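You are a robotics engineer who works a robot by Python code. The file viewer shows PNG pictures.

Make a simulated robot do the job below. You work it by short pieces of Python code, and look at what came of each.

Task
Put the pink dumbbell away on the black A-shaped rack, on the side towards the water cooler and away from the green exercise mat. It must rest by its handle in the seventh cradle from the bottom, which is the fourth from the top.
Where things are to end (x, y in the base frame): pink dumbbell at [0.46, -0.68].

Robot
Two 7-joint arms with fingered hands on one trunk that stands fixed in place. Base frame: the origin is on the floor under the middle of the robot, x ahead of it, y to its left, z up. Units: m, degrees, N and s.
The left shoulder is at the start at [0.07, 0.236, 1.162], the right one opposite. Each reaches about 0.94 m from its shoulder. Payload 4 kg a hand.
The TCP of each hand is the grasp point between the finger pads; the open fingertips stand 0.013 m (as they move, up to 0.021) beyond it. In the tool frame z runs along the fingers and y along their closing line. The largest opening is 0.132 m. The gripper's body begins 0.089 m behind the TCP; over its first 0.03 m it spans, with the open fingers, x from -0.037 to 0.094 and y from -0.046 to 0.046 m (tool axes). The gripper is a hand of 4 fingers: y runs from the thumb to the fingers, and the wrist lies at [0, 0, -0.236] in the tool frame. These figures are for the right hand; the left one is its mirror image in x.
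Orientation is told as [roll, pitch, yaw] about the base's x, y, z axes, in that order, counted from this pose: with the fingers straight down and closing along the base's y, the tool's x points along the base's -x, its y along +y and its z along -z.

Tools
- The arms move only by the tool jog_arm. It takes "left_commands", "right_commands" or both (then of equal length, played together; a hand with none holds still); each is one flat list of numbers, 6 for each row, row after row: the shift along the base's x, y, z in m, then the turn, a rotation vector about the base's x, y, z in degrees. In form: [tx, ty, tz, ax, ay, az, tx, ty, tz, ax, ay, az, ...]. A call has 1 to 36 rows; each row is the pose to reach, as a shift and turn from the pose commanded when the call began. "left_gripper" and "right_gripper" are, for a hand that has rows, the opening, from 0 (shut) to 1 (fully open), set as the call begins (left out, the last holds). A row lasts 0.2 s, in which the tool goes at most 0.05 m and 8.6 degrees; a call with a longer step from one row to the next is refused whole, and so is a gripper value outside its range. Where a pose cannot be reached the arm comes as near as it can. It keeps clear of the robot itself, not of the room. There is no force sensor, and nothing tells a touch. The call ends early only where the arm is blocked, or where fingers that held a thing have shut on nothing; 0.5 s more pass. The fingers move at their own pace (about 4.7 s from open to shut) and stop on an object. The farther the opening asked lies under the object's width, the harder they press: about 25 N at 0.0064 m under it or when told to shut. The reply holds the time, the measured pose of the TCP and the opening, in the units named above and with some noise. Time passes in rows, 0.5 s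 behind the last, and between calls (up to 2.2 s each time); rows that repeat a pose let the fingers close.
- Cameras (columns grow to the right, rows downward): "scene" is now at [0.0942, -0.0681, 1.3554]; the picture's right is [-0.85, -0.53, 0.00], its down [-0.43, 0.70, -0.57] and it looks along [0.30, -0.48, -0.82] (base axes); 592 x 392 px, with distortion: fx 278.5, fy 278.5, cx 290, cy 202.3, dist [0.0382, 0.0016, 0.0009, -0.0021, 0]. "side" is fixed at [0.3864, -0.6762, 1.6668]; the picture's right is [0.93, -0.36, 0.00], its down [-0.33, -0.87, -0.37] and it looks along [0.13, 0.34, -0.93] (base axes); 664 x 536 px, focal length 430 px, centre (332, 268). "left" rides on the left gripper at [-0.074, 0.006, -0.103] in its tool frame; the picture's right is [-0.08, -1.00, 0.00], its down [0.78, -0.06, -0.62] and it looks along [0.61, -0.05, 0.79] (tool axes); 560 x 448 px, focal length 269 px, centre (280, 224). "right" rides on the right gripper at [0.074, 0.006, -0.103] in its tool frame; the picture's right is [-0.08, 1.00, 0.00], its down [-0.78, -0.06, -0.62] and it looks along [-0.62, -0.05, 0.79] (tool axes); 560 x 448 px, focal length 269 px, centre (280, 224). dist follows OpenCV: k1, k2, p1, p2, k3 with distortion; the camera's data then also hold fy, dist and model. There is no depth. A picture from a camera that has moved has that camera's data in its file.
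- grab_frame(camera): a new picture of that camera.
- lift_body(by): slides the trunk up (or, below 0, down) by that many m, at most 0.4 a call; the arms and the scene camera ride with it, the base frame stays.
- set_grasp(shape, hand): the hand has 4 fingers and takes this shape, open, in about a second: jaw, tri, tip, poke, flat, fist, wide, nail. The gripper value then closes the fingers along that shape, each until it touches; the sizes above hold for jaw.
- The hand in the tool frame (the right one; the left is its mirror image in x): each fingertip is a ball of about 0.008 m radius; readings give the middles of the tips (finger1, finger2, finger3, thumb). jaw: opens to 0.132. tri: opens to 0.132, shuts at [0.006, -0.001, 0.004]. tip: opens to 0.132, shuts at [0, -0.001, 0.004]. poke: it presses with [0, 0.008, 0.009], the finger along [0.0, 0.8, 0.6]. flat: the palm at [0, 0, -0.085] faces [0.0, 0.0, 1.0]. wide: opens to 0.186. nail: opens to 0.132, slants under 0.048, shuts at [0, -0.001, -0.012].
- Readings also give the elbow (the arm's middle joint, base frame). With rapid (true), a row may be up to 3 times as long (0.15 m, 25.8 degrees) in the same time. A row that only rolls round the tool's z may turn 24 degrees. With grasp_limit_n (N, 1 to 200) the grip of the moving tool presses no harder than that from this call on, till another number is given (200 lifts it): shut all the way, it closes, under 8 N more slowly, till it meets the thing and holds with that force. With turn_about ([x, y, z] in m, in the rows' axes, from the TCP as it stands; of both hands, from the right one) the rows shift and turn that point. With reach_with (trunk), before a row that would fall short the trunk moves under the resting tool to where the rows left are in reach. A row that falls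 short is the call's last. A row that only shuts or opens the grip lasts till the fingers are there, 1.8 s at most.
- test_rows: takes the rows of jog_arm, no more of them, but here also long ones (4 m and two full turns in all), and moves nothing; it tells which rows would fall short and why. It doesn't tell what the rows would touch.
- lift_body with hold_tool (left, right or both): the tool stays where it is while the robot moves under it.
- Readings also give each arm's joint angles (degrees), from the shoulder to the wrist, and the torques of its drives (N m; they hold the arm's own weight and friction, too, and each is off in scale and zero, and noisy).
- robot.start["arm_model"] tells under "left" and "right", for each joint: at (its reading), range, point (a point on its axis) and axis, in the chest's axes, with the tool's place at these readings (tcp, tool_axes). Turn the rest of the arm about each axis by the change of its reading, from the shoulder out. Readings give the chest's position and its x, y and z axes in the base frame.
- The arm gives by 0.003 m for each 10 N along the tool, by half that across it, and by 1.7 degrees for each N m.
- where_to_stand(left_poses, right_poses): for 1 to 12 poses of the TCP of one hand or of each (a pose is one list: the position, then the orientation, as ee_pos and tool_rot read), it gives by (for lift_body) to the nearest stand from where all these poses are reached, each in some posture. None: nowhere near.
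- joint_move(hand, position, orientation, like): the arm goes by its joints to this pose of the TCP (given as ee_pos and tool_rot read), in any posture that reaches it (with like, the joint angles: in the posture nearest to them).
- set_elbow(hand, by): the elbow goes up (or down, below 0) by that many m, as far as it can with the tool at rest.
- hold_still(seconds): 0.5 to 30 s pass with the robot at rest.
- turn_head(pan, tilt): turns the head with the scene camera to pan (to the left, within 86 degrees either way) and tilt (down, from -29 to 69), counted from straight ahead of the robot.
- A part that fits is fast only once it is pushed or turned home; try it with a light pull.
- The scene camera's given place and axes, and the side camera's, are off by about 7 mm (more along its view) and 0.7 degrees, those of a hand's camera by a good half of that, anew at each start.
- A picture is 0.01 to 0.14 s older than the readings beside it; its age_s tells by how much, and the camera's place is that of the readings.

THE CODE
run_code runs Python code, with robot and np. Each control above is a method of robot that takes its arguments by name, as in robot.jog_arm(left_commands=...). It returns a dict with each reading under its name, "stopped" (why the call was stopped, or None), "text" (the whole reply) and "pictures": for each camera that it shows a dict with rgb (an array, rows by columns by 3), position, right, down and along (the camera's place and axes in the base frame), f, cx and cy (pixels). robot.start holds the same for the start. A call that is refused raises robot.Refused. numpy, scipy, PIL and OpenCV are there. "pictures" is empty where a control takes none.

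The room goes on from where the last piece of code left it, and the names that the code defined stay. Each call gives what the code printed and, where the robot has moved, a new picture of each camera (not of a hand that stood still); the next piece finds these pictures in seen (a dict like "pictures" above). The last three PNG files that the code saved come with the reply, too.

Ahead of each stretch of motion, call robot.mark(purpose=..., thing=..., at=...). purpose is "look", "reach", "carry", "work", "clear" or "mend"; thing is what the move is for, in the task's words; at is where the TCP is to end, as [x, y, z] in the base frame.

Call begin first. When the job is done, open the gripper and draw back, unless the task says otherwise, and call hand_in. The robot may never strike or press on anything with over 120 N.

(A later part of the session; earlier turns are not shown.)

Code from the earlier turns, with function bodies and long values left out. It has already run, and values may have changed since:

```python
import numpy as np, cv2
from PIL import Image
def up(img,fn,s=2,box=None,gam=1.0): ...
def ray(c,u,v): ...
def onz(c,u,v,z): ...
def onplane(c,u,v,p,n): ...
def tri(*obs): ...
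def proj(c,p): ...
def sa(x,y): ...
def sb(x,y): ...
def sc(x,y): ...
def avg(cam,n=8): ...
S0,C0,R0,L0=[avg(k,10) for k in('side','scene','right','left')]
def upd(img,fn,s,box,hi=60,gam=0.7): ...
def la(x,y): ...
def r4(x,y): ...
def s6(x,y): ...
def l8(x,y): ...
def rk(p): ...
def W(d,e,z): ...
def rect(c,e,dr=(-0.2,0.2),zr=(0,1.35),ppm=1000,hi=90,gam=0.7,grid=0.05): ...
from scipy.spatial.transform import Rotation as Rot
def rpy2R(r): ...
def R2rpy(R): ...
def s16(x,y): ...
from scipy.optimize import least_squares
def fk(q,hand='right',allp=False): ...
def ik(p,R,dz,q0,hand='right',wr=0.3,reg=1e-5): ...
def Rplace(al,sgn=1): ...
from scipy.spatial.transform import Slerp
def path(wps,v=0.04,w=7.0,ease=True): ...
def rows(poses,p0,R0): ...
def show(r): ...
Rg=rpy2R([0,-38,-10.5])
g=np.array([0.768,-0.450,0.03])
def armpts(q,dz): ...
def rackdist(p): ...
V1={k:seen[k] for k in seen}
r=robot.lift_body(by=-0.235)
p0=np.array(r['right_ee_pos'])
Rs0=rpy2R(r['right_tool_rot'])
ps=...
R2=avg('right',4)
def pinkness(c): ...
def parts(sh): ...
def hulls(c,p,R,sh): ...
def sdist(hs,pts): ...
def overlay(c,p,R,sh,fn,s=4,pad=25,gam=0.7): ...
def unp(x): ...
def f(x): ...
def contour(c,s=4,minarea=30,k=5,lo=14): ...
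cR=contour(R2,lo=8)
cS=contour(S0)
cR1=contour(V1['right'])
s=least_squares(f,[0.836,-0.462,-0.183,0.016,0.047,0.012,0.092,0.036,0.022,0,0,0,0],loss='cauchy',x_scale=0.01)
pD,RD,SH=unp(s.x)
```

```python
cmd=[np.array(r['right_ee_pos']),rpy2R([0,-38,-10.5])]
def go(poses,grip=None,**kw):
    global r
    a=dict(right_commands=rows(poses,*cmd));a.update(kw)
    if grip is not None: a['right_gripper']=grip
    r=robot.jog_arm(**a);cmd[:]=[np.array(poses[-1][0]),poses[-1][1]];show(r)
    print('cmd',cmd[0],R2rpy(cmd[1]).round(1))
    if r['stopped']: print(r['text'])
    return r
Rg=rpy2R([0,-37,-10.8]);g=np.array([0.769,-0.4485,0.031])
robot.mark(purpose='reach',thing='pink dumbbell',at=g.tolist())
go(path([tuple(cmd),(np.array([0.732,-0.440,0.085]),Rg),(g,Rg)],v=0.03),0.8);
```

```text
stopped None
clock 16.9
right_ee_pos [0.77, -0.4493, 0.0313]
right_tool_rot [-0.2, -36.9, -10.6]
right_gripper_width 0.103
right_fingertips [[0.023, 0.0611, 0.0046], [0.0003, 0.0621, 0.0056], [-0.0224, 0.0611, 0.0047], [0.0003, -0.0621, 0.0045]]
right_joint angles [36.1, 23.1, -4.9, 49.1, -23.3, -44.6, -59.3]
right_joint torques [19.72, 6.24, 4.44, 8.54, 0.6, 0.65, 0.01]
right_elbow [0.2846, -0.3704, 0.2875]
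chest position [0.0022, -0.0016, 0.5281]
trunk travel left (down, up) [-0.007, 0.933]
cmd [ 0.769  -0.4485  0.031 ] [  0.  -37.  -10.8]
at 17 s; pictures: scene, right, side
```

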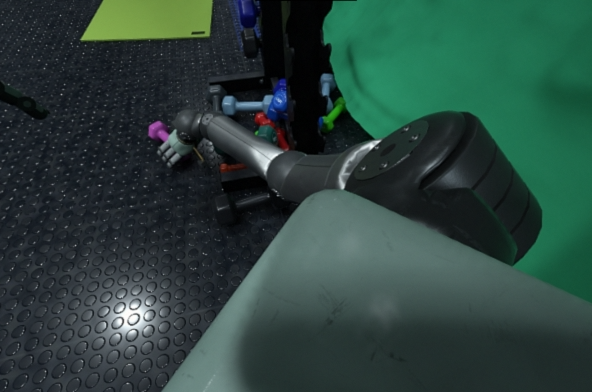

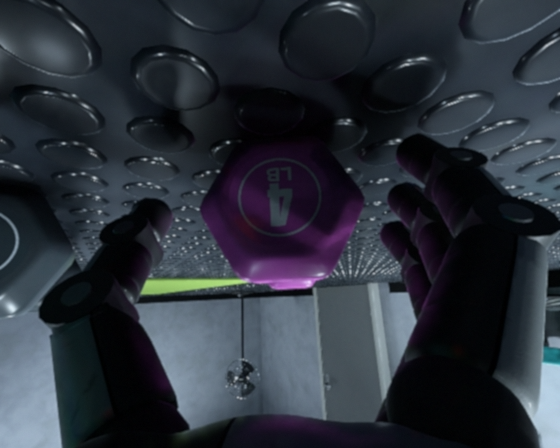

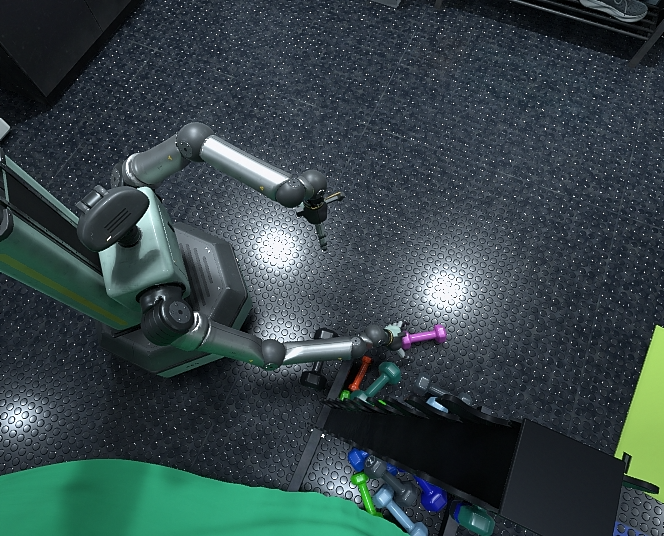

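```python
R3=avg('right',4);r3=r
def tips(r): return np.array(r['right_fingertips'])@rpy2R(r['right_tool_rot']).T+np.array(r['right_ee_pos'])
def drawtips(c,r,fn,box,s=4,hi=120,extra=None):
    a=np.ascontiguousarray(upd(c['rgb'],None,s,box,hi,0.6))
    for t in tips(r):
        uv=proj(c,t);rad=0.008*c['f']/((t-c['position'])@c['along'])
        cv2.circle(a,tuple(np.round((uv-box[:2]+.5)*s).astype(int).tolist()),int(rad*s),(0,255,0),1)
    for h in extra or []: cv2.polylines(a,[np.round((h-box[:2]+.5)*s-.5).astype(np.int32)],True,(255,255,0),1)
    Image.fromarray(a).save(fn)
drawtips(R3,r,'a.png',(90,100,480,320),4,extra=hulls(R3,pD,RD,SH))
```

```text
at 17 s; pictures: a.png
```

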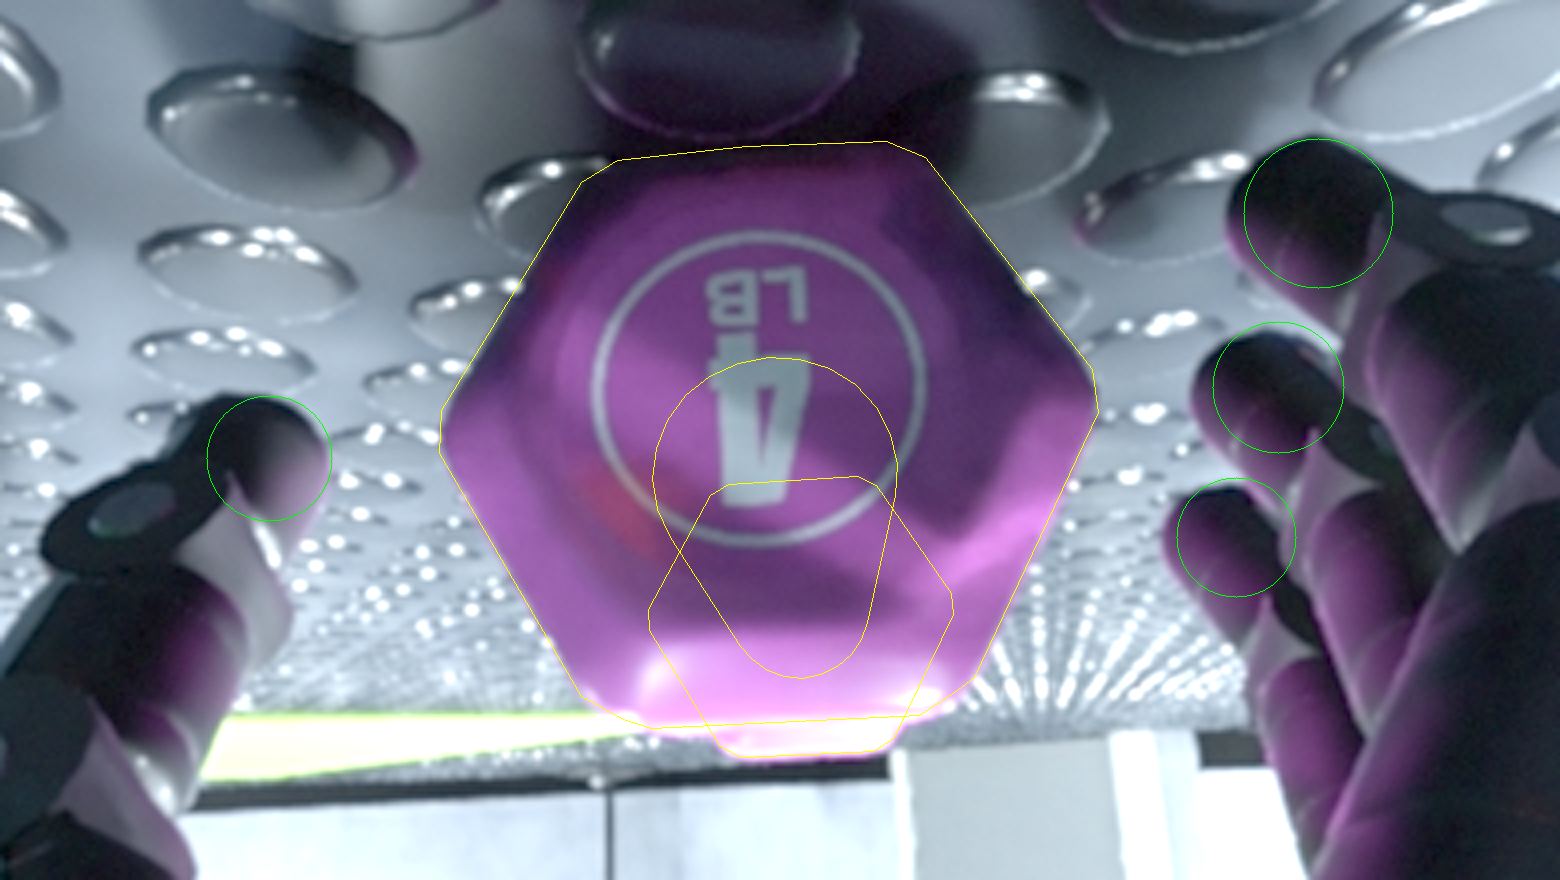

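```python
go([tuple(cmd)],0.0);
```

```text
stopped None
clock 21.1
right_ee_pos [0.7703, -0.4492, 0.0311]
right_tool_rot [0.0, -36.8, -10.8]
right_gripper_width 0.0543
right_fingertips [[0.0237, 0.0341, 0.0052], [-0.0001, 0.0423, 0.0055], [-0.0236, 0.0206, 0.0053], [0.0001, -0.0383, 0.0031]]
right_joint angles [36.1, 23.1, -4.8, 49.0, -23.3, -44.5, -59.3]
right_joint torques [20.66, 5.64, 4.46, 10.49, 0.29, 0.7, 0.02]
right_elbow [0.2846, -0.3704, 0.2875]
chest position [0.0024, -0.0017, 0.5281]
trunk travel left (down, up) [-0.007, 0.933]
cmd [ 0.769  -0.4485  0.031 ] [  0.  -37.  -10.8]
at 21 s; pictures: scene, right, side
```

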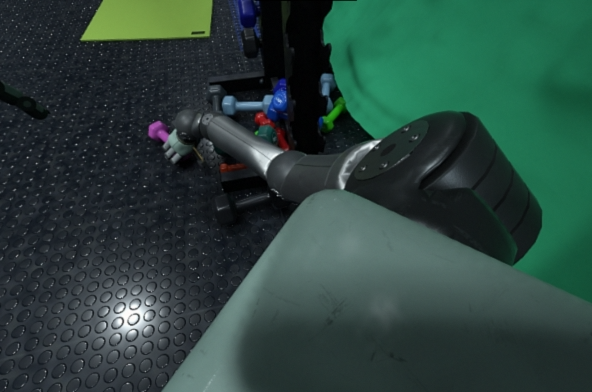

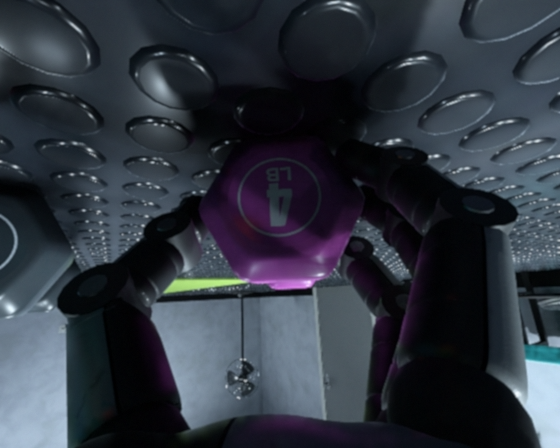

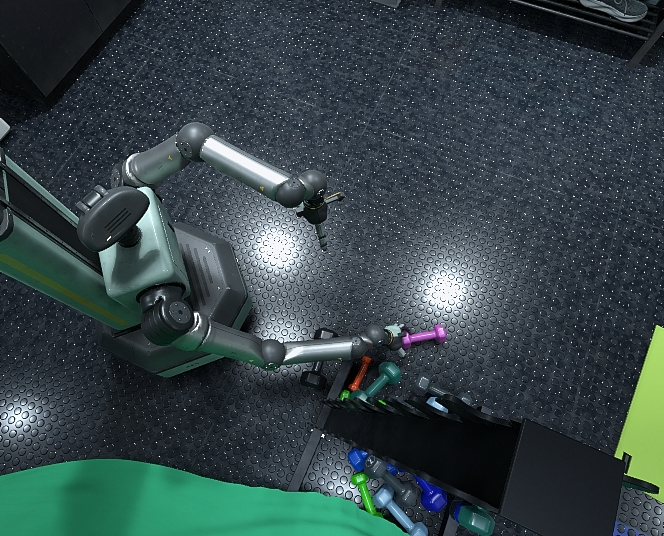

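```python
a=g.copy();b=np.array([0.607,-0.255,0.031]);Ld=np.linalg.norm(b-a);u=(b-a)/Ld
yd=np.degrees(np.arctan2(-u[1],-u[0]));t0_=np.radians(-10.8-yd)
sp=np.array([.15,.4,.7]+[1]*10+[.7,.4,.15]);ss=np.cumsum(sp)/sp.sum()*Ld
hh=np.array([.4,.8]+[1]*11+[.7,.3,0.03])*0.009
ps=[]
for s_,h in zip(ss,hh):
    yaw=yd+np.degrees(2*np.arctan(np.tan(t0_/2)*np.exp(-s_/0.143)))
    ps.append((a+u*s_+[0,0,h],rpy2R([0,-37+np.degrees(h/0.145),yaw])))
print(robot.test_rows(right_commands=rows(ps,*cmd))['text'])
robot.mark(purpose='work',thing='pink dumbbell',at=b.tolist())
go(ps);
```

```text
every row is in reach
right fingertips at the last pose, as now bent (base frame): [[0.62, -0.22, 0.014], [0.639, -0.227, 0.028], [0.637, -0.256, 0.042], [0.583, -0.285, 0.029]]
stopped None
clock 24.7
right_ee_pos [0.6075, -0.2558, 0.0314]
right_tool_rot [0.1, -36.7, -43.3]
right_gripper_width 0.0543
right_fingertips [[0.0234, 0.035, 0.0049], [-0.0003, 0.0424, 0.0052], [-0.0236, 0.0206, 0.0053], [0.0001, -0.0383, 0.0031]]
right_joint angles [24.1, 27.5, -49.2, 91.9, 18.3, -86.4, -20.0]
right_joint torques [18.96, 1.21, 8.45, 11.23, 1.22, 0.72, -0.08]
right_elbow [0.2171, -0.3734, 0.2415]
chest position [0.0025, -0.0015, 0.528]
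trunk travel left (down, up) [-0.007, 0.933]
cmd [ 0.607  -0.255   0.0313] [  0.  -36.9 -43.1]
at 25 s; pictures: scene, right, side
```

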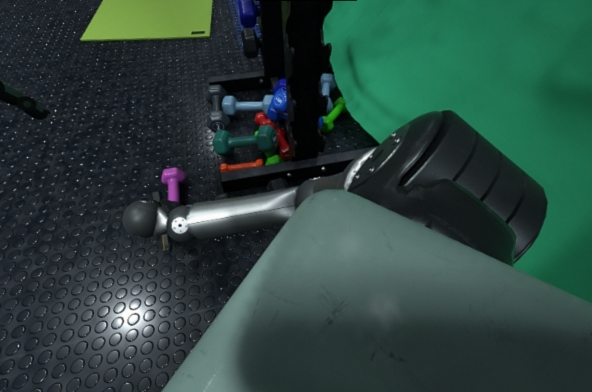

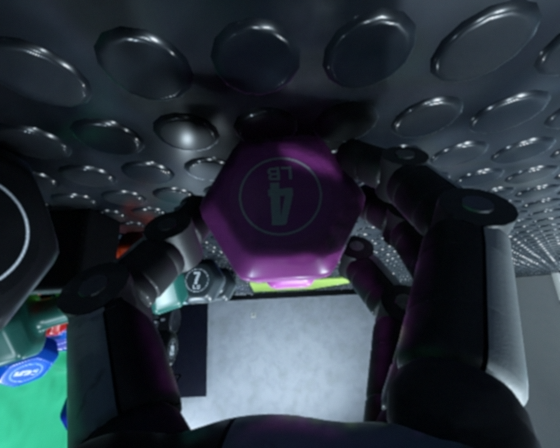

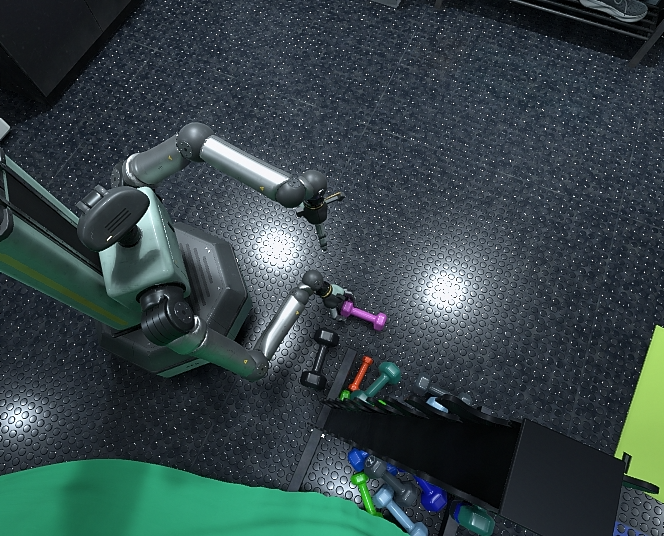

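```python
yw=-43.3;ax=np.array([np.cos(np.radians(yw)),np.sin(np.radians(yw)),0])
cD=np.array(r['right_ee_pos'])+0.064*ax
hov=np.r_[cD[:2],0.055];Rv=rpy2R([0,0,yw])
ps=[tuple(cmd)]+path([tuple(cmd),(np.r_[(cmd[0]+0.03*ax)[:2],0.055],rpy2R([0,-19,yw])),(hov,Rv)],v=0.02,w=6)
print(robot.test_rows(right_commands=rows(ps+[(np.r_[cD[:2],0.023],Rv)],*cmd))['text'])
```

```text
every row is in reach
right fingertips at the last pose, as now bent (base frame): [[0.662, -0.259, 0.019], [0.685, -0.269, 0.019], [0.686, -0.302, 0.019], [0.628, -0.329, 0.021]]
at 25 s; pictures: scene, side
```

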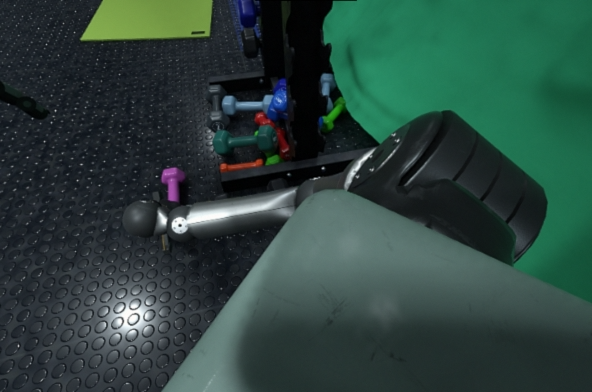

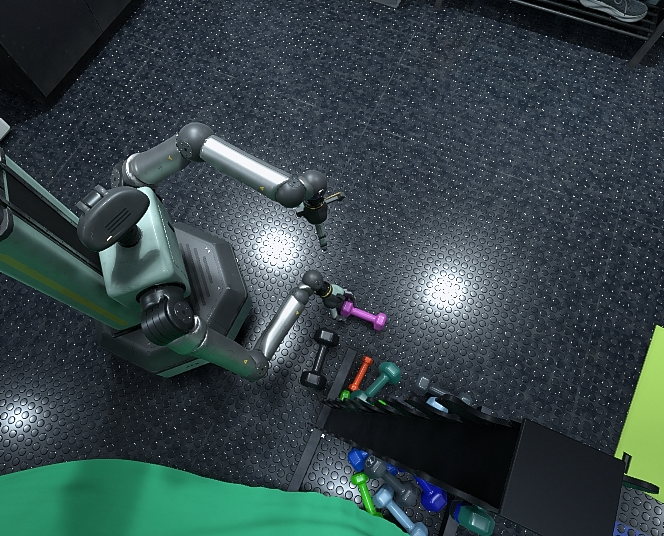

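```python
robot.mark(purpose='reach',thing='pink dumbbell',at=[float(cD[0]),float(cD[1]),0.024])
go(ps,0.66);
R4=avg('right',4);r4_=r
def fitpose(c,p,R,free=(0,1,2,3,4,5),lo=8,pts=None,gate=6):
    if pts is None:
        pts=contour(c,lo=lo);pts=pts[abs(sdist(hulls(c,p,R,SH),pts))<gate]
    def un(x):
        v=np.zeros(6);v[list(free)]=x;return p+v[:3],R@Rot.from_rotvec(v[3:]).as_matrix()
    s=least_squares(lambda x:sdist(hulls(c,*un(x),SH),pts),np.zeros(len(free)),loss='cauchy',x_scale=0.01)
    print('fit',s.x,np.median(abs(s.fun)),len(pts));return un(s.x)
p1,R1=fitpose(R4,np.r_[cD[:2],0.0316],Rot.from_euler('z',yw,degrees=True).as_matrix(),(0,1,2,5),gate=12)
print(p1,Rot.from_matrix(R1).as_euler('xyz',degrees=True))
drawtips(R4,r,'a.png',(80,0,480,320),3.5,hi=200,extra=hulls(R4,p1,R1,SH))
```

```text
stopped None
clock 29.0
right_ee_pos [0.6551, -0.3004, 0.0557]
right_tool_rot [0.0, 0.0, -43.2]
right_gripper_width 0.0873
right_fingertips [[0.0226, 0.0506, 0.0044], [-0.0001, 0.0521, 0.0051], [-0.023, 0.0517, 0.0054], [0.0002, -0.0531, 0.0032]]
right_joint angles [35.6, 3.7, 4.9, 64.2, 0.7, -99.7, -53.7]
right_joint torques [20.81, 1.51, 1.04, 8.21, 0.2, 0.19, -0.09]
right_elbow [0.2986, -0.2624, 0.2657]
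chest position [0.0022, -0.0012, 0.528]
trunk travel left (down, up) [-0.007, 0.933]
cmd [ 0.6541 -0.2997  0.055 ] [  0.    0.  -43.3]
fit [ 0.0001  0.0004 -0.0002 -0.0078] 0.48390524925383716 751
[ 0.6542 -0.2993  0.0314] [  0.       0.     -43.7491]
at 29 s; pictures: scene, right, side, a.png
```

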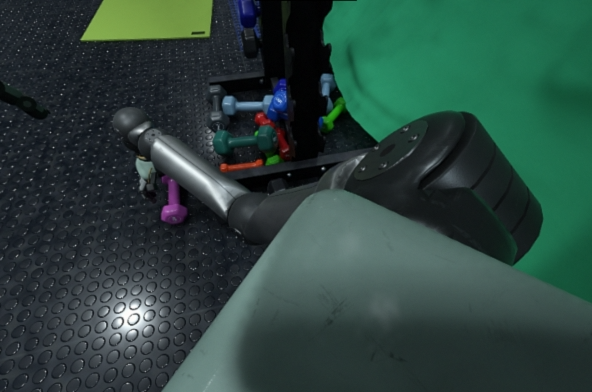

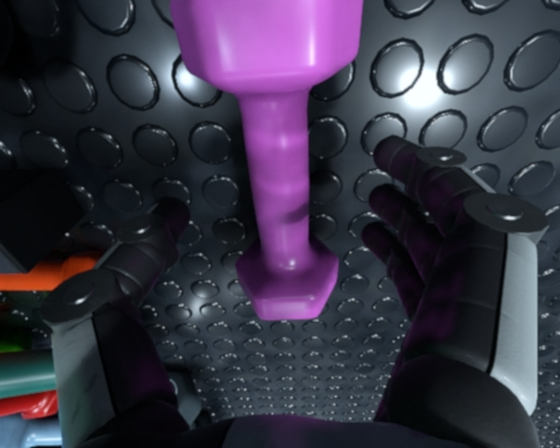

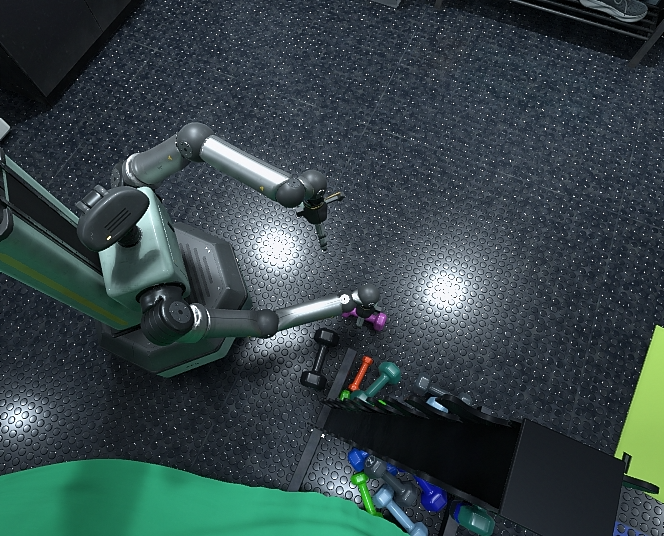

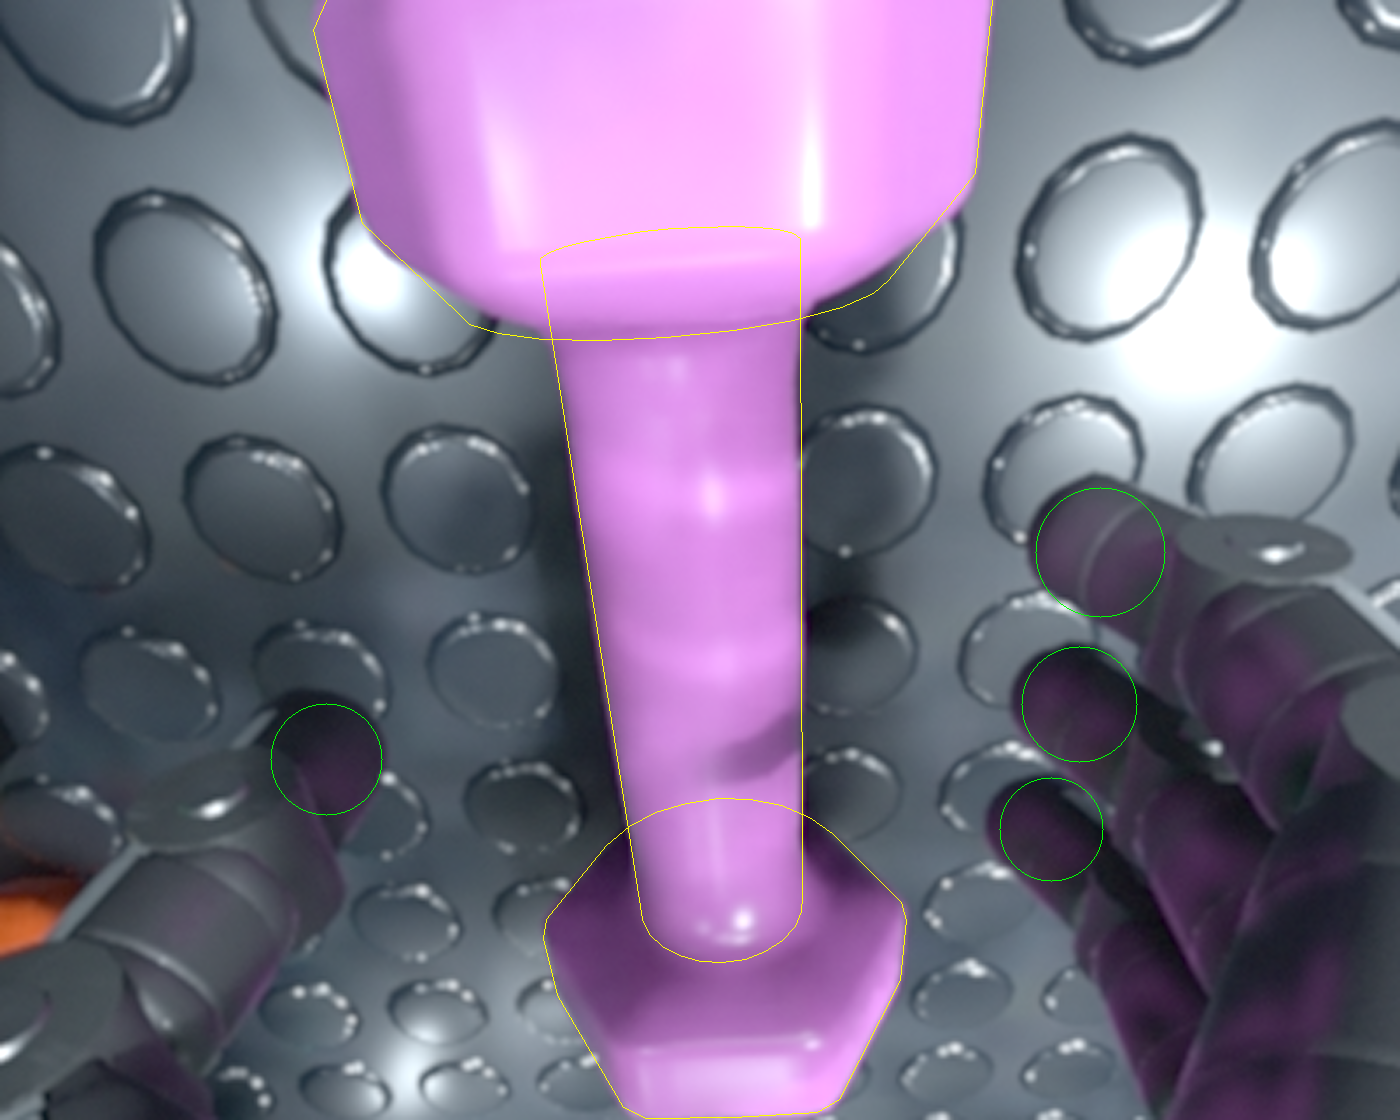

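```python
g2=np.array([0.6542,-0.2994,0.0232]);Rv=rpy2R([0,0,-43.6])
h0=cmd[0].copy()
go([(h0+(g2-h0)*s_,Rv) for s_ in (0.3,0.7,0.93,1)]+[(g2,Rv)],0.0);
```

```text
stopped None
clock 30.5
right_ee_pos [0.6552, -0.2996, 0.0241]
right_tool_rot [0.0, 0.0, -43.8]
right_gripper_width 0.0569
right_fingertips [[0.0229, 0.034, 0.0049], [0.0, 0.0342, 0.0053], [-0.0234, 0.0333, 0.0055], [0.0004, -0.0408, 0.0035]]
right_joint angles [35.4, 3.6, 5.0, 59.4, 0.7, -94.8, -53.2]
right_joint torques [19.8, 0.61, 0.85, 8.89, 0.25, 0.1, -0.03]
right_elbow [0.2954, -0.262, 0.2639]
chest position [0.0022, -0.0012, 0.528]
trunk travel left (down, up) [-0.007, 0.933]
cmd [ 0.6542 -0.2994  0.0232] [  0.    0.  -43.6]
at 30 s; pictures: scene, right, side
```

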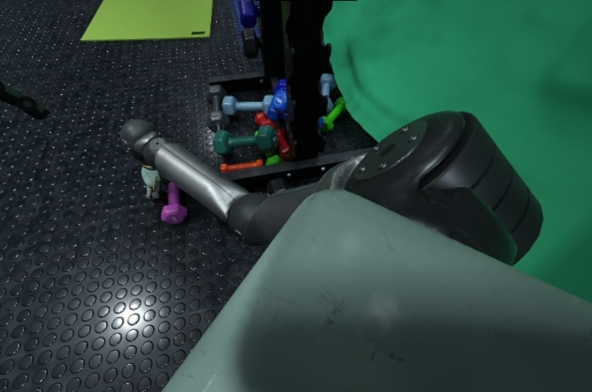

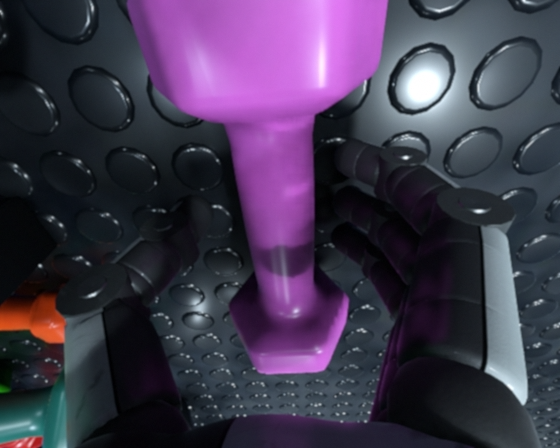

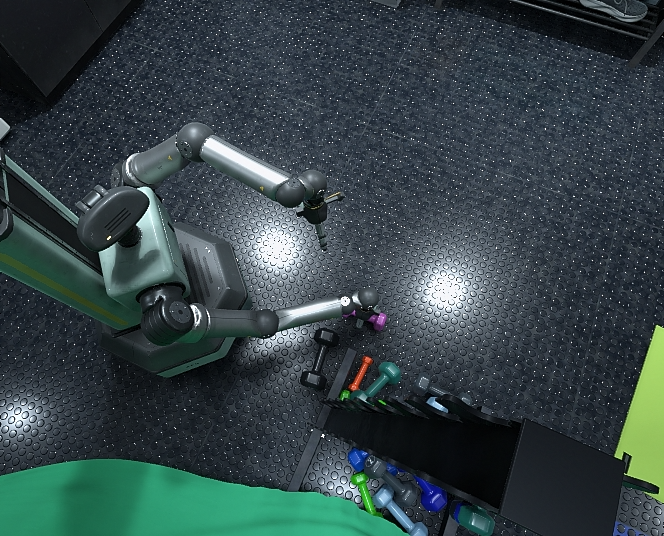

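```python
r=robot.grab_frame(camera='right');show(r)
R5=avg('right',4)
p2,R2_=fitpose(R5,p1,R1,gate=10)
Rt=rpy2R(r['right_tool_rot']);print('in tool',Rt.T@(p2-np.array(r['right_ee_pos'])),Rt.T@R2_[:,0])
drawtips(R5,r,'a.png',(80,0,520,420),2.5,hi=200,extra=hulls(R5,p2,R2_,SH))
```

```text
stopped None
clock None
right_ee_pos None
right_tool_rot None
right_gripper_width None
right_fingertips None
right_joint angles None
right_joint torques None
right_elbow None
chest position None
trunk travel left (down, up) None
fit [-0.001  -0.     -0.     -0.0148 -0.0062  0.0062] 0.6887302419063417 915
Traceback (most recent call last):
  File "code24", line 5, in <module>
    Rt=rpy2R(r['right_tool_rot']);print('in tool',Rt.T@(p2-np.array(r['right_ee_pos'])),Rt.T@R2_[:,0])
             ~^^^^^^^^^^^^^^^^^^
KeyError: 'right_tool_rot'
at 32 s; pictures: none, as the robot has not moved
```

```python
upd(R5['rgb'],'a.png',2,(0,0,560,448),200,0.6)
Rp=Rplace(10);print(R2rpy(Rp))
# path as it would be with the trunk raised by 0.66: same rows relative to the trunk
LIFT=0.66
st=W(-0.10,-0.005,0.895)-[0,0,LIFT]
mid=Slerp([0,1],Rot.from_matrix([Rv,Rp]))(0.5).as_matrix()
ps=path([tuple(cmd),(np.array([0.52,-0.45,0.13]),mid),(st,Rp)],v=0.035,w=6)+[(W(0.01,-0.005,0.88)-[0,0,LIFT],Rp),(W(0.015,-0.005,0.85)-[0,0,LIFT],Rp)]
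t=robot.test_rows(right_commands=rows(ps,*cmd));print(len(ps),t['text'])
q=np.array([35.4,3.6,5.0,59.4,0.7,-94.8,-53.2])
for p,R in ps[::2]:
    q,e,a=ik(p,R,-0.633,q,reg=1e-4);print((p+[0,0,LIFT]).round(2),rk(p).round(2)[:2],q.round(),round(e,4),armpts(q,-0.633+LIFT)[1][0][0].round(2))
```

```text
[  80.     0.  -134.6]
24 right hand would fall short: row 20 (row 20: joint 5 at its end (1 is at the shoulder); short by 0.023 m and 6.0 degrees; another posture of the arm reaches the last pose; with reach_with the robot looks for a place from which the rows are in reach)
right fingertips at the last pose, as now bent (base frame): [[0.491, -0.685, 0.207], [0.474, -0.7, 0.207], [0.458, -0.718, 0.207], [0.468, -0.695, 0.169]]
[ 0.65 -0.3   0.69] [-0.13  0.4 ] [ 33.   4.   6.  63.   1. -95. -53.] 0.0 [ 0.29 -0.26  0.92]
[ 0.63 -0.33  0.7 ] [-0.13  0.37] [ 25.   3.   9.  79.   3. -95. -52.] 0.0001 [ 0.24 -0.26  0.89]
[ 0.6  -0.36  0.73] [-0.13  0.33] [ 16.   2.  14.  93.   5. -92. -51.] 0.0 [ 0.2  -0.25  0.86]
[ 0.57 -0.39  0.75] [-0.12  0.29] [ 10.  -2.  21. 105.   7. -87. -51.] 0.0 [ 0.16 -0.24  0.85]
[ 0.55 -0.42  0.77] [-0.12  0.25] [  6.  -9.  29. 113.   6. -81. -54.] 0.0 [ 0.13 -0.2   0.85]
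[ 0.52 -0.45  0.79] [-0.12  0.21] [  9. -20.  44. 120.  -3. -74. -56.] 0.0001 [ 0.15 -0.13  0.86]
[ 0.49 -0.48  0.81] [-0.12  0.16] [ 10. -23.  58. 124. -30. -66. -32.] 0.0003 [ 0.14 -0.12  0.87]
[ 0.47 -0.51  0.83] [-0.11  0.12] [  8. -23.  65. 127. -40. -56. -19.] 0.0001 [ 0.13 -0.13  0.86]
[ 0.44 -0.55  0.85] [-0.11  0.08] [  6. -23.  69. 128. -40. -46. -11.] 0.0 [ 0.12 -0.13  0.86]
[ 0.41 -0.58  0.87] [-0.1   0.04] [  5. -23.  72. 128. -37. -37.  -5.] 0.0 [ 0.11 -0.13  0.86]
[ 0.39 -0.61  0.89] [-0.1  0. ] [  5. -23.  74. 128. -33. -31.  -1.] 0.0 [ 0.11 -0.13  0.86]
[ 0.46 -0.69  0.88] [ 0.01 -0.  ] [ 14. -10.  70. 109. -24. -30.  -9.] 0.0001 [ 0.17 -0.21  0.85]
at 32 s; pictures: scene, right, side, a.png
```

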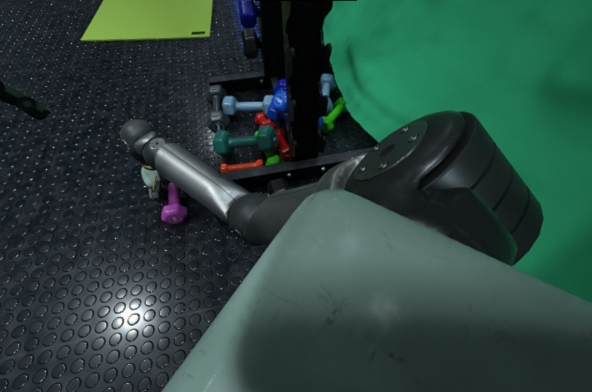

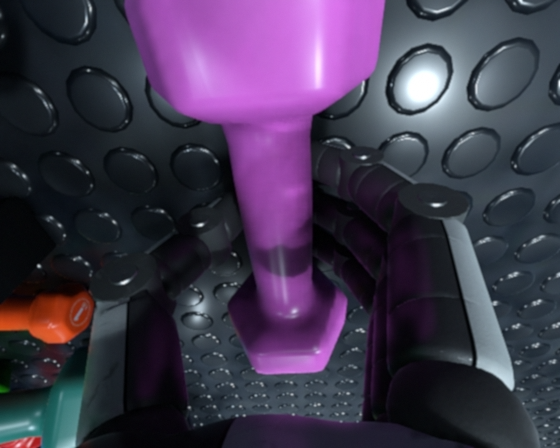

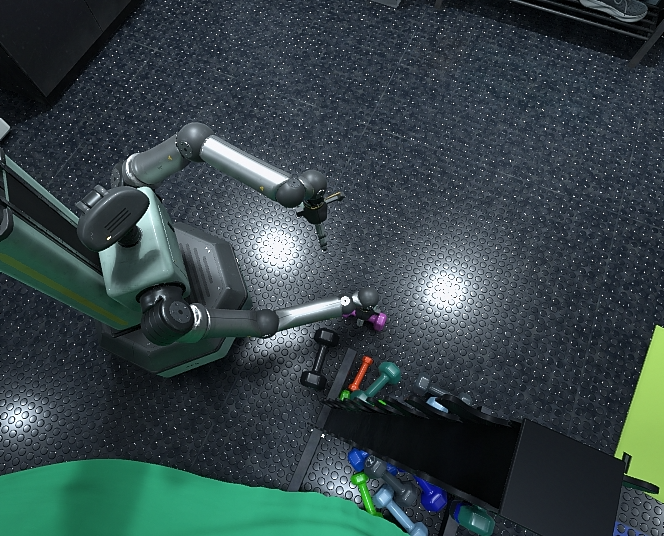

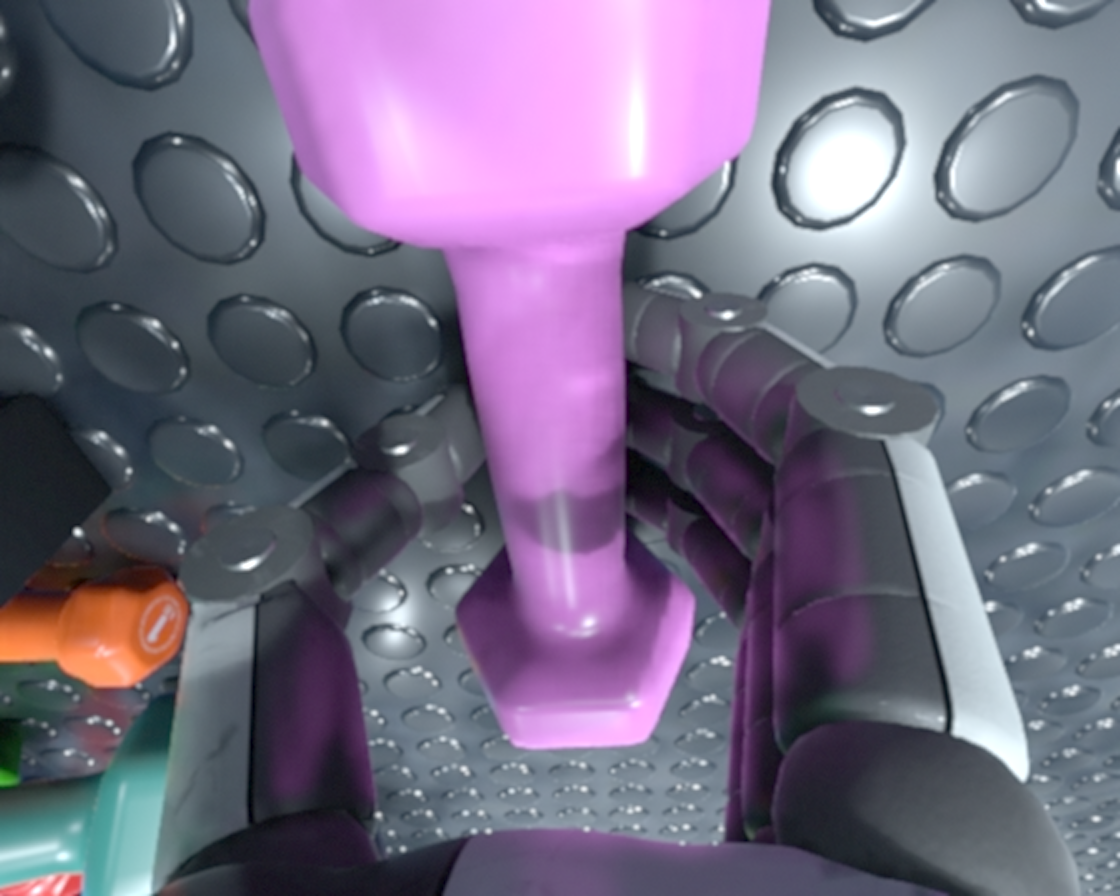

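```python
up1=(cmd[0]+[-0.005,-0.005,0.07],Rv)
for LIFT in (0.65,0.72,0.79):
  for al in (10,20,30):
    Rp=Rplace(al);out=[]
    for fr,mp in ((0.5,[0.52,-0.45]),(0.85,[0.52,-0.47])):
        zl=[0,0,LIFT];st=W(-0.09,-0.005,0.89)-zl
        mid=Slerp([0,1],Rot.from_matrix([Rv,Rp]))(fr).as_matrix()
        ps=[up1]+path([up1,(np.r_[mp,(up1[0][2]+st[2])/2],mid),(st,Rp)],v=0.035,w=6)+[(W(0.01,-0.005,0.88)-zl,Rp),(W(0.015,-0.005,0.85)-zl,Rp)]
        t=robot.test_rows(right_commands=rows(ps,*cmd));out.append((len(ps),t['text'].split('\n')[0][:125]))
    print(LIFT,al,out)
```

```text
0.65 10 [(25, 'right hand would fall short: row 22, 23 (row 22: joint 3, 5 at its end (1 is at the shoulder); short by 0.014 m and 4.0 degre'), (28, 'every row is in reach')]
0.65 20 [(24, 'every row is in reach'), (27, 'every row is in reach')]
0.65 30 [(23, 'every row is in reach'), (26, 'every row is in reach')]
0.72 10 [(25, 'every row is in reach'), (28, 'every row is in reach')]
0.72 20 [(24, 'every row is in reach'), (27, 'every row is in reach')]
0.72 30 [(23, 'every row is in reach'), (26, 'every row is in reach')]
0.79 10 [(25, 'every row is in reach'), (27, 'every row is in reach')]
0.79 20 [(24, 'every row is in reach'), (27, 'every row is in reach')]
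0.79 30 [(23, 'every row is in reach'), (26, 'every row is in reach')]
at 32 s; pictures: scene, side
```

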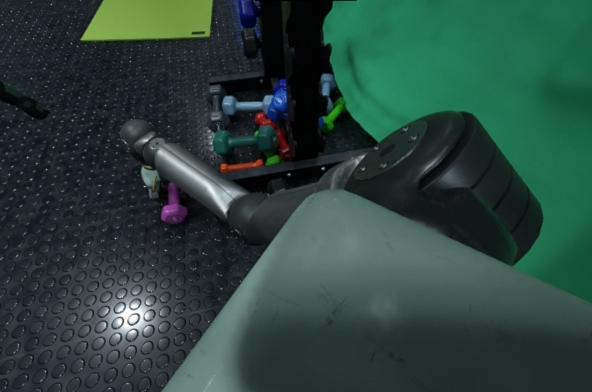

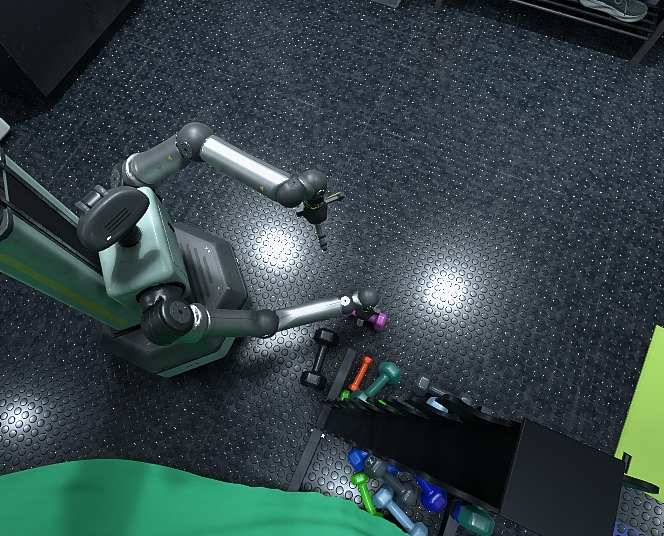

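```python
robot.mark(purpose='carry',thing='pink dumbbell',at=[0.47,-0.695,0.85])
h0=cmd[0].copy()
go([(h0+(up1[0]-h0)*s_,Rv) for s_ in (0.08,0.25,0.55,0.85,1)]);
R5=avg('right',4)
def inhand(c,r,pt=np.array([0,-0.001,-0.007]),Rt_=np.diag([-1.,1,-1]),gate=10):
    Rt=rpy2R(r['right_tool_rot']);t=np.array(r['right_ee_pos'])
    p,R=fitpose(c,t+Rt@pt,Rt@Rt_,gate=gate)
    print('in tool',Rt.T@(p-t),Rt.T@R[:,0]);return p,R,Rt.T@(p-t),Rt.T@R
p2,R2_,PT,RT=inhand(R5,r)
```

```text
stopped None
clock 33.3
right_ee_pos [0.6496, -0.3048, 0.0953]
right_tool_rot [0.0, 0.2, -43.6]
right_gripper_width 0.0171
right_fingertips [[0.0229, 0.0162, 0.0064], [-0.0001, 0.0176, 0.0052], [-0.0234, 0.0166, 0.0057], [-0.0004, -0.0186, 0.0027]]
right_joint angles [35.7, 4.0, 5.5, 70.4, 0.0, -106.1, -53.1]
right_joint torques [29.71, 2.54, 1.47, 15.07, 0.14, 0.18, -0.11]
right_elbow [0.2952, -0.2638, 0.2613]
chest position [0.0032, -0.0015, 0.5268]
trunk travel left (down, up) [-0.007, 0.933]
cmd [ 0.6492 -0.3044  0.0932] [  0.    0.  -43.6]
fit [-0.0006  0.0008 -0.0017 -0.0263 -0.0184  0.0041] 0.52914469001405 816
in tool [ 0.001  -0.0008 -0.0053] [-0.9998  0.0043 -0.0184]
at 33 s; pictures: scene, right, side
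```

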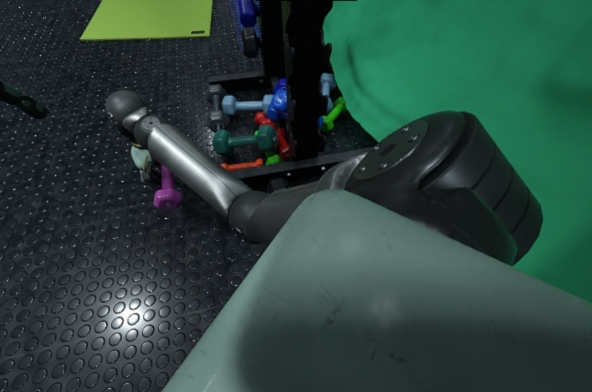

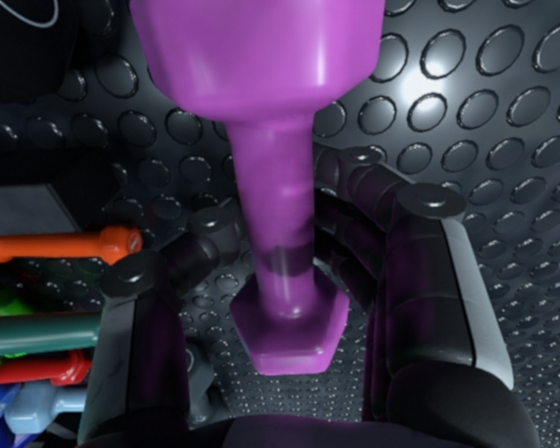

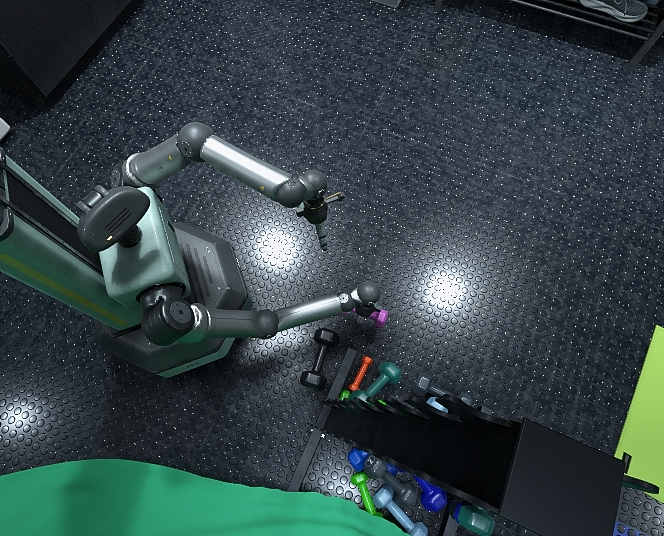

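```python
z0=r['chest position'][2]
r=robot.lift_body(by=0.4);print(r['stopped'],r['right_ee_pos'],r['right_gripper_width'])
assert not r['stopped'] and 0.012<r['right_gripper_width']<0.021
r=robot.lift_body(by=0.32);show(r)
cmd[0]=cmd[0]+[0,0,0.72]
R6=avg('right',8);L6=avg('left',8);S6=avg('side',8);C6=avg('scene',8);r6=r
p6,R6_,PT,RT=inhand(R6,r,PT,RT)
```

```text
None [0.6518, -0.305, 0.4934] 0.017
stopped None
clock 42.9
right_ee_pos [0.6521, -0.3062, 0.8123]
right_tool_rot [0.0, 0.1, -43.7]
right_gripper_width 0.017
right_fingertips [[0.0229, 0.0162, 0.0064], [-0.0001, 0.0176, 0.0052], [-0.0234, 0.0166, 0.0057], [-0.0004, -0.0186, 0.0027]]
right_joint angles [35.3, 4.3, 4.4, 70.7, 3.2, -106.0, -55.5]
right_joint torques [30.11, 2.8, 1.45, 15.17, 0.1, 0.06, -0.13]
right_elbow [0.2968, -0.2627, 0.9851]
chest position [0.0072, -0.0036, 1.2463]
trunk travel left (down, up) [-0.727, 0.213]
fit [ 0.0015 -0.0011  0.0003  0.0043 -0.0175 -0.01  ] 1.1061625566547377 846
in tool [-0.0008 -0.0006 -0.0055] [-0.9993 -0.0053 -0.0361]
at 43 s; pictures: scene, right, left, side
```

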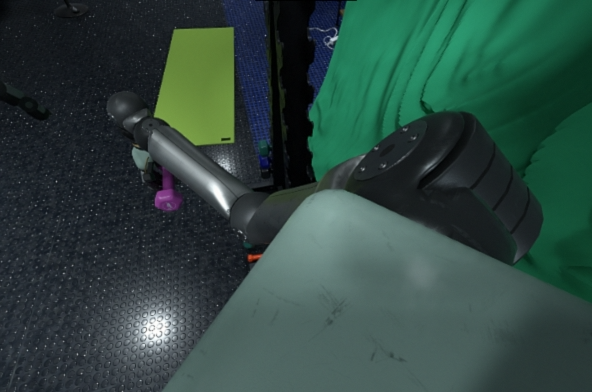

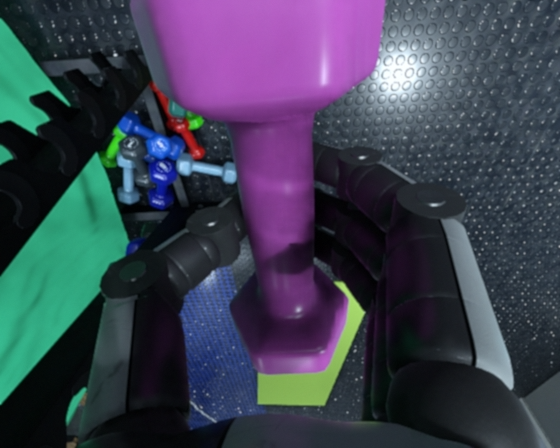

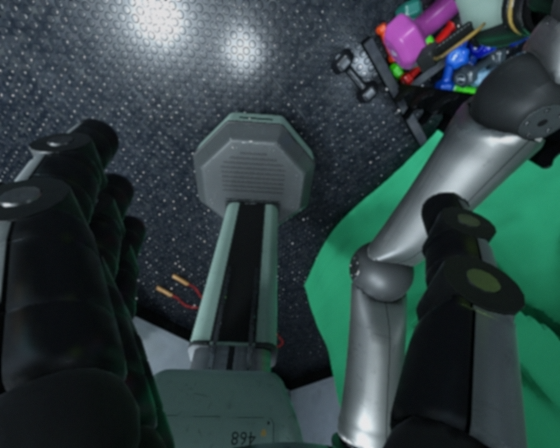

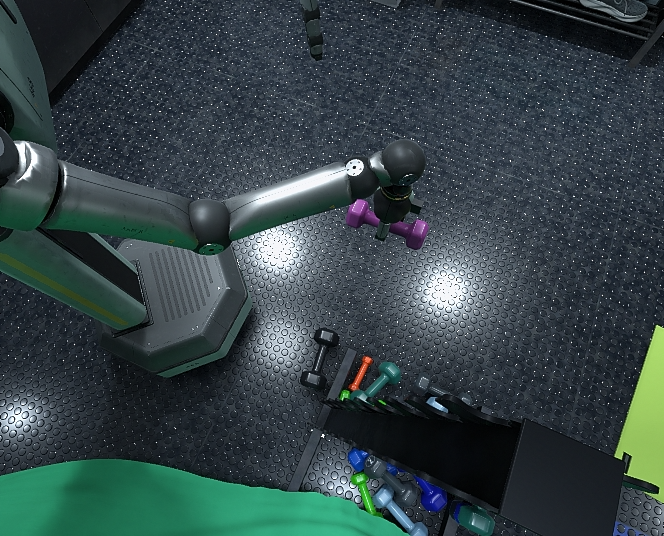

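```python
Rp=Rplace(20)
mid=Slerp([0,1],Rot.from_matrix([Rv,Rp]))(0.92).as_matrix()
pm=W(-0.10,0.14,0.875)
ps=path([tuple(cmd),(pm,mid)],v=0.03,w=6)
print(len(ps),robot.test_rows(right_commands=rows(ps+[(W(-0.08,-0.005,0.885),Rp),(W(0.015,-0.005,0.85),Rp)],*cmd))['text'].split('\n')[0])
go(ps);
R7=avg('right',10);L7=avg('left',4);S7=avg('side',6);C7=avg('scene',6);r7=r
upd(R7['rgb'],'a.png',2.5,(0,0,560,448),120,0.55)
```

```text
19 every row is in reach
stopped None
clock 47.9
right_ee_pos [0.4893, -0.5114, 0.875]
right_tool_rot [66.0, -4.1, -128.2]
right_gripper_width 0.0109
right_fingertips [[0.0227, 0.0033, 0.0002], [-0.0006, 0.007, 0.0018], [-0.0232, 0.0018, 0.0005], [-0.0005, -0.007, -0.0014]]
right_joint angles [-16.7, -1.1, 18.2, 122.0, 24.4, -39.8, -7.4]
right_joint torques [11.84, 6.4, 3.26, 18.55, -0.21, 4.2, 0.05]
right_elbow [-0.0038, -0.2391, 0.9083]
chest position [0.0043, -0.0033, 1.247]
trunk travel left (down, up) [-0.727, 0.213]
cmd [ 0.4871 -0.5101  0.875 ] [  65.4   -4.1 -128.2]
at 48 s; pictures: scene, right, side, a.png
```

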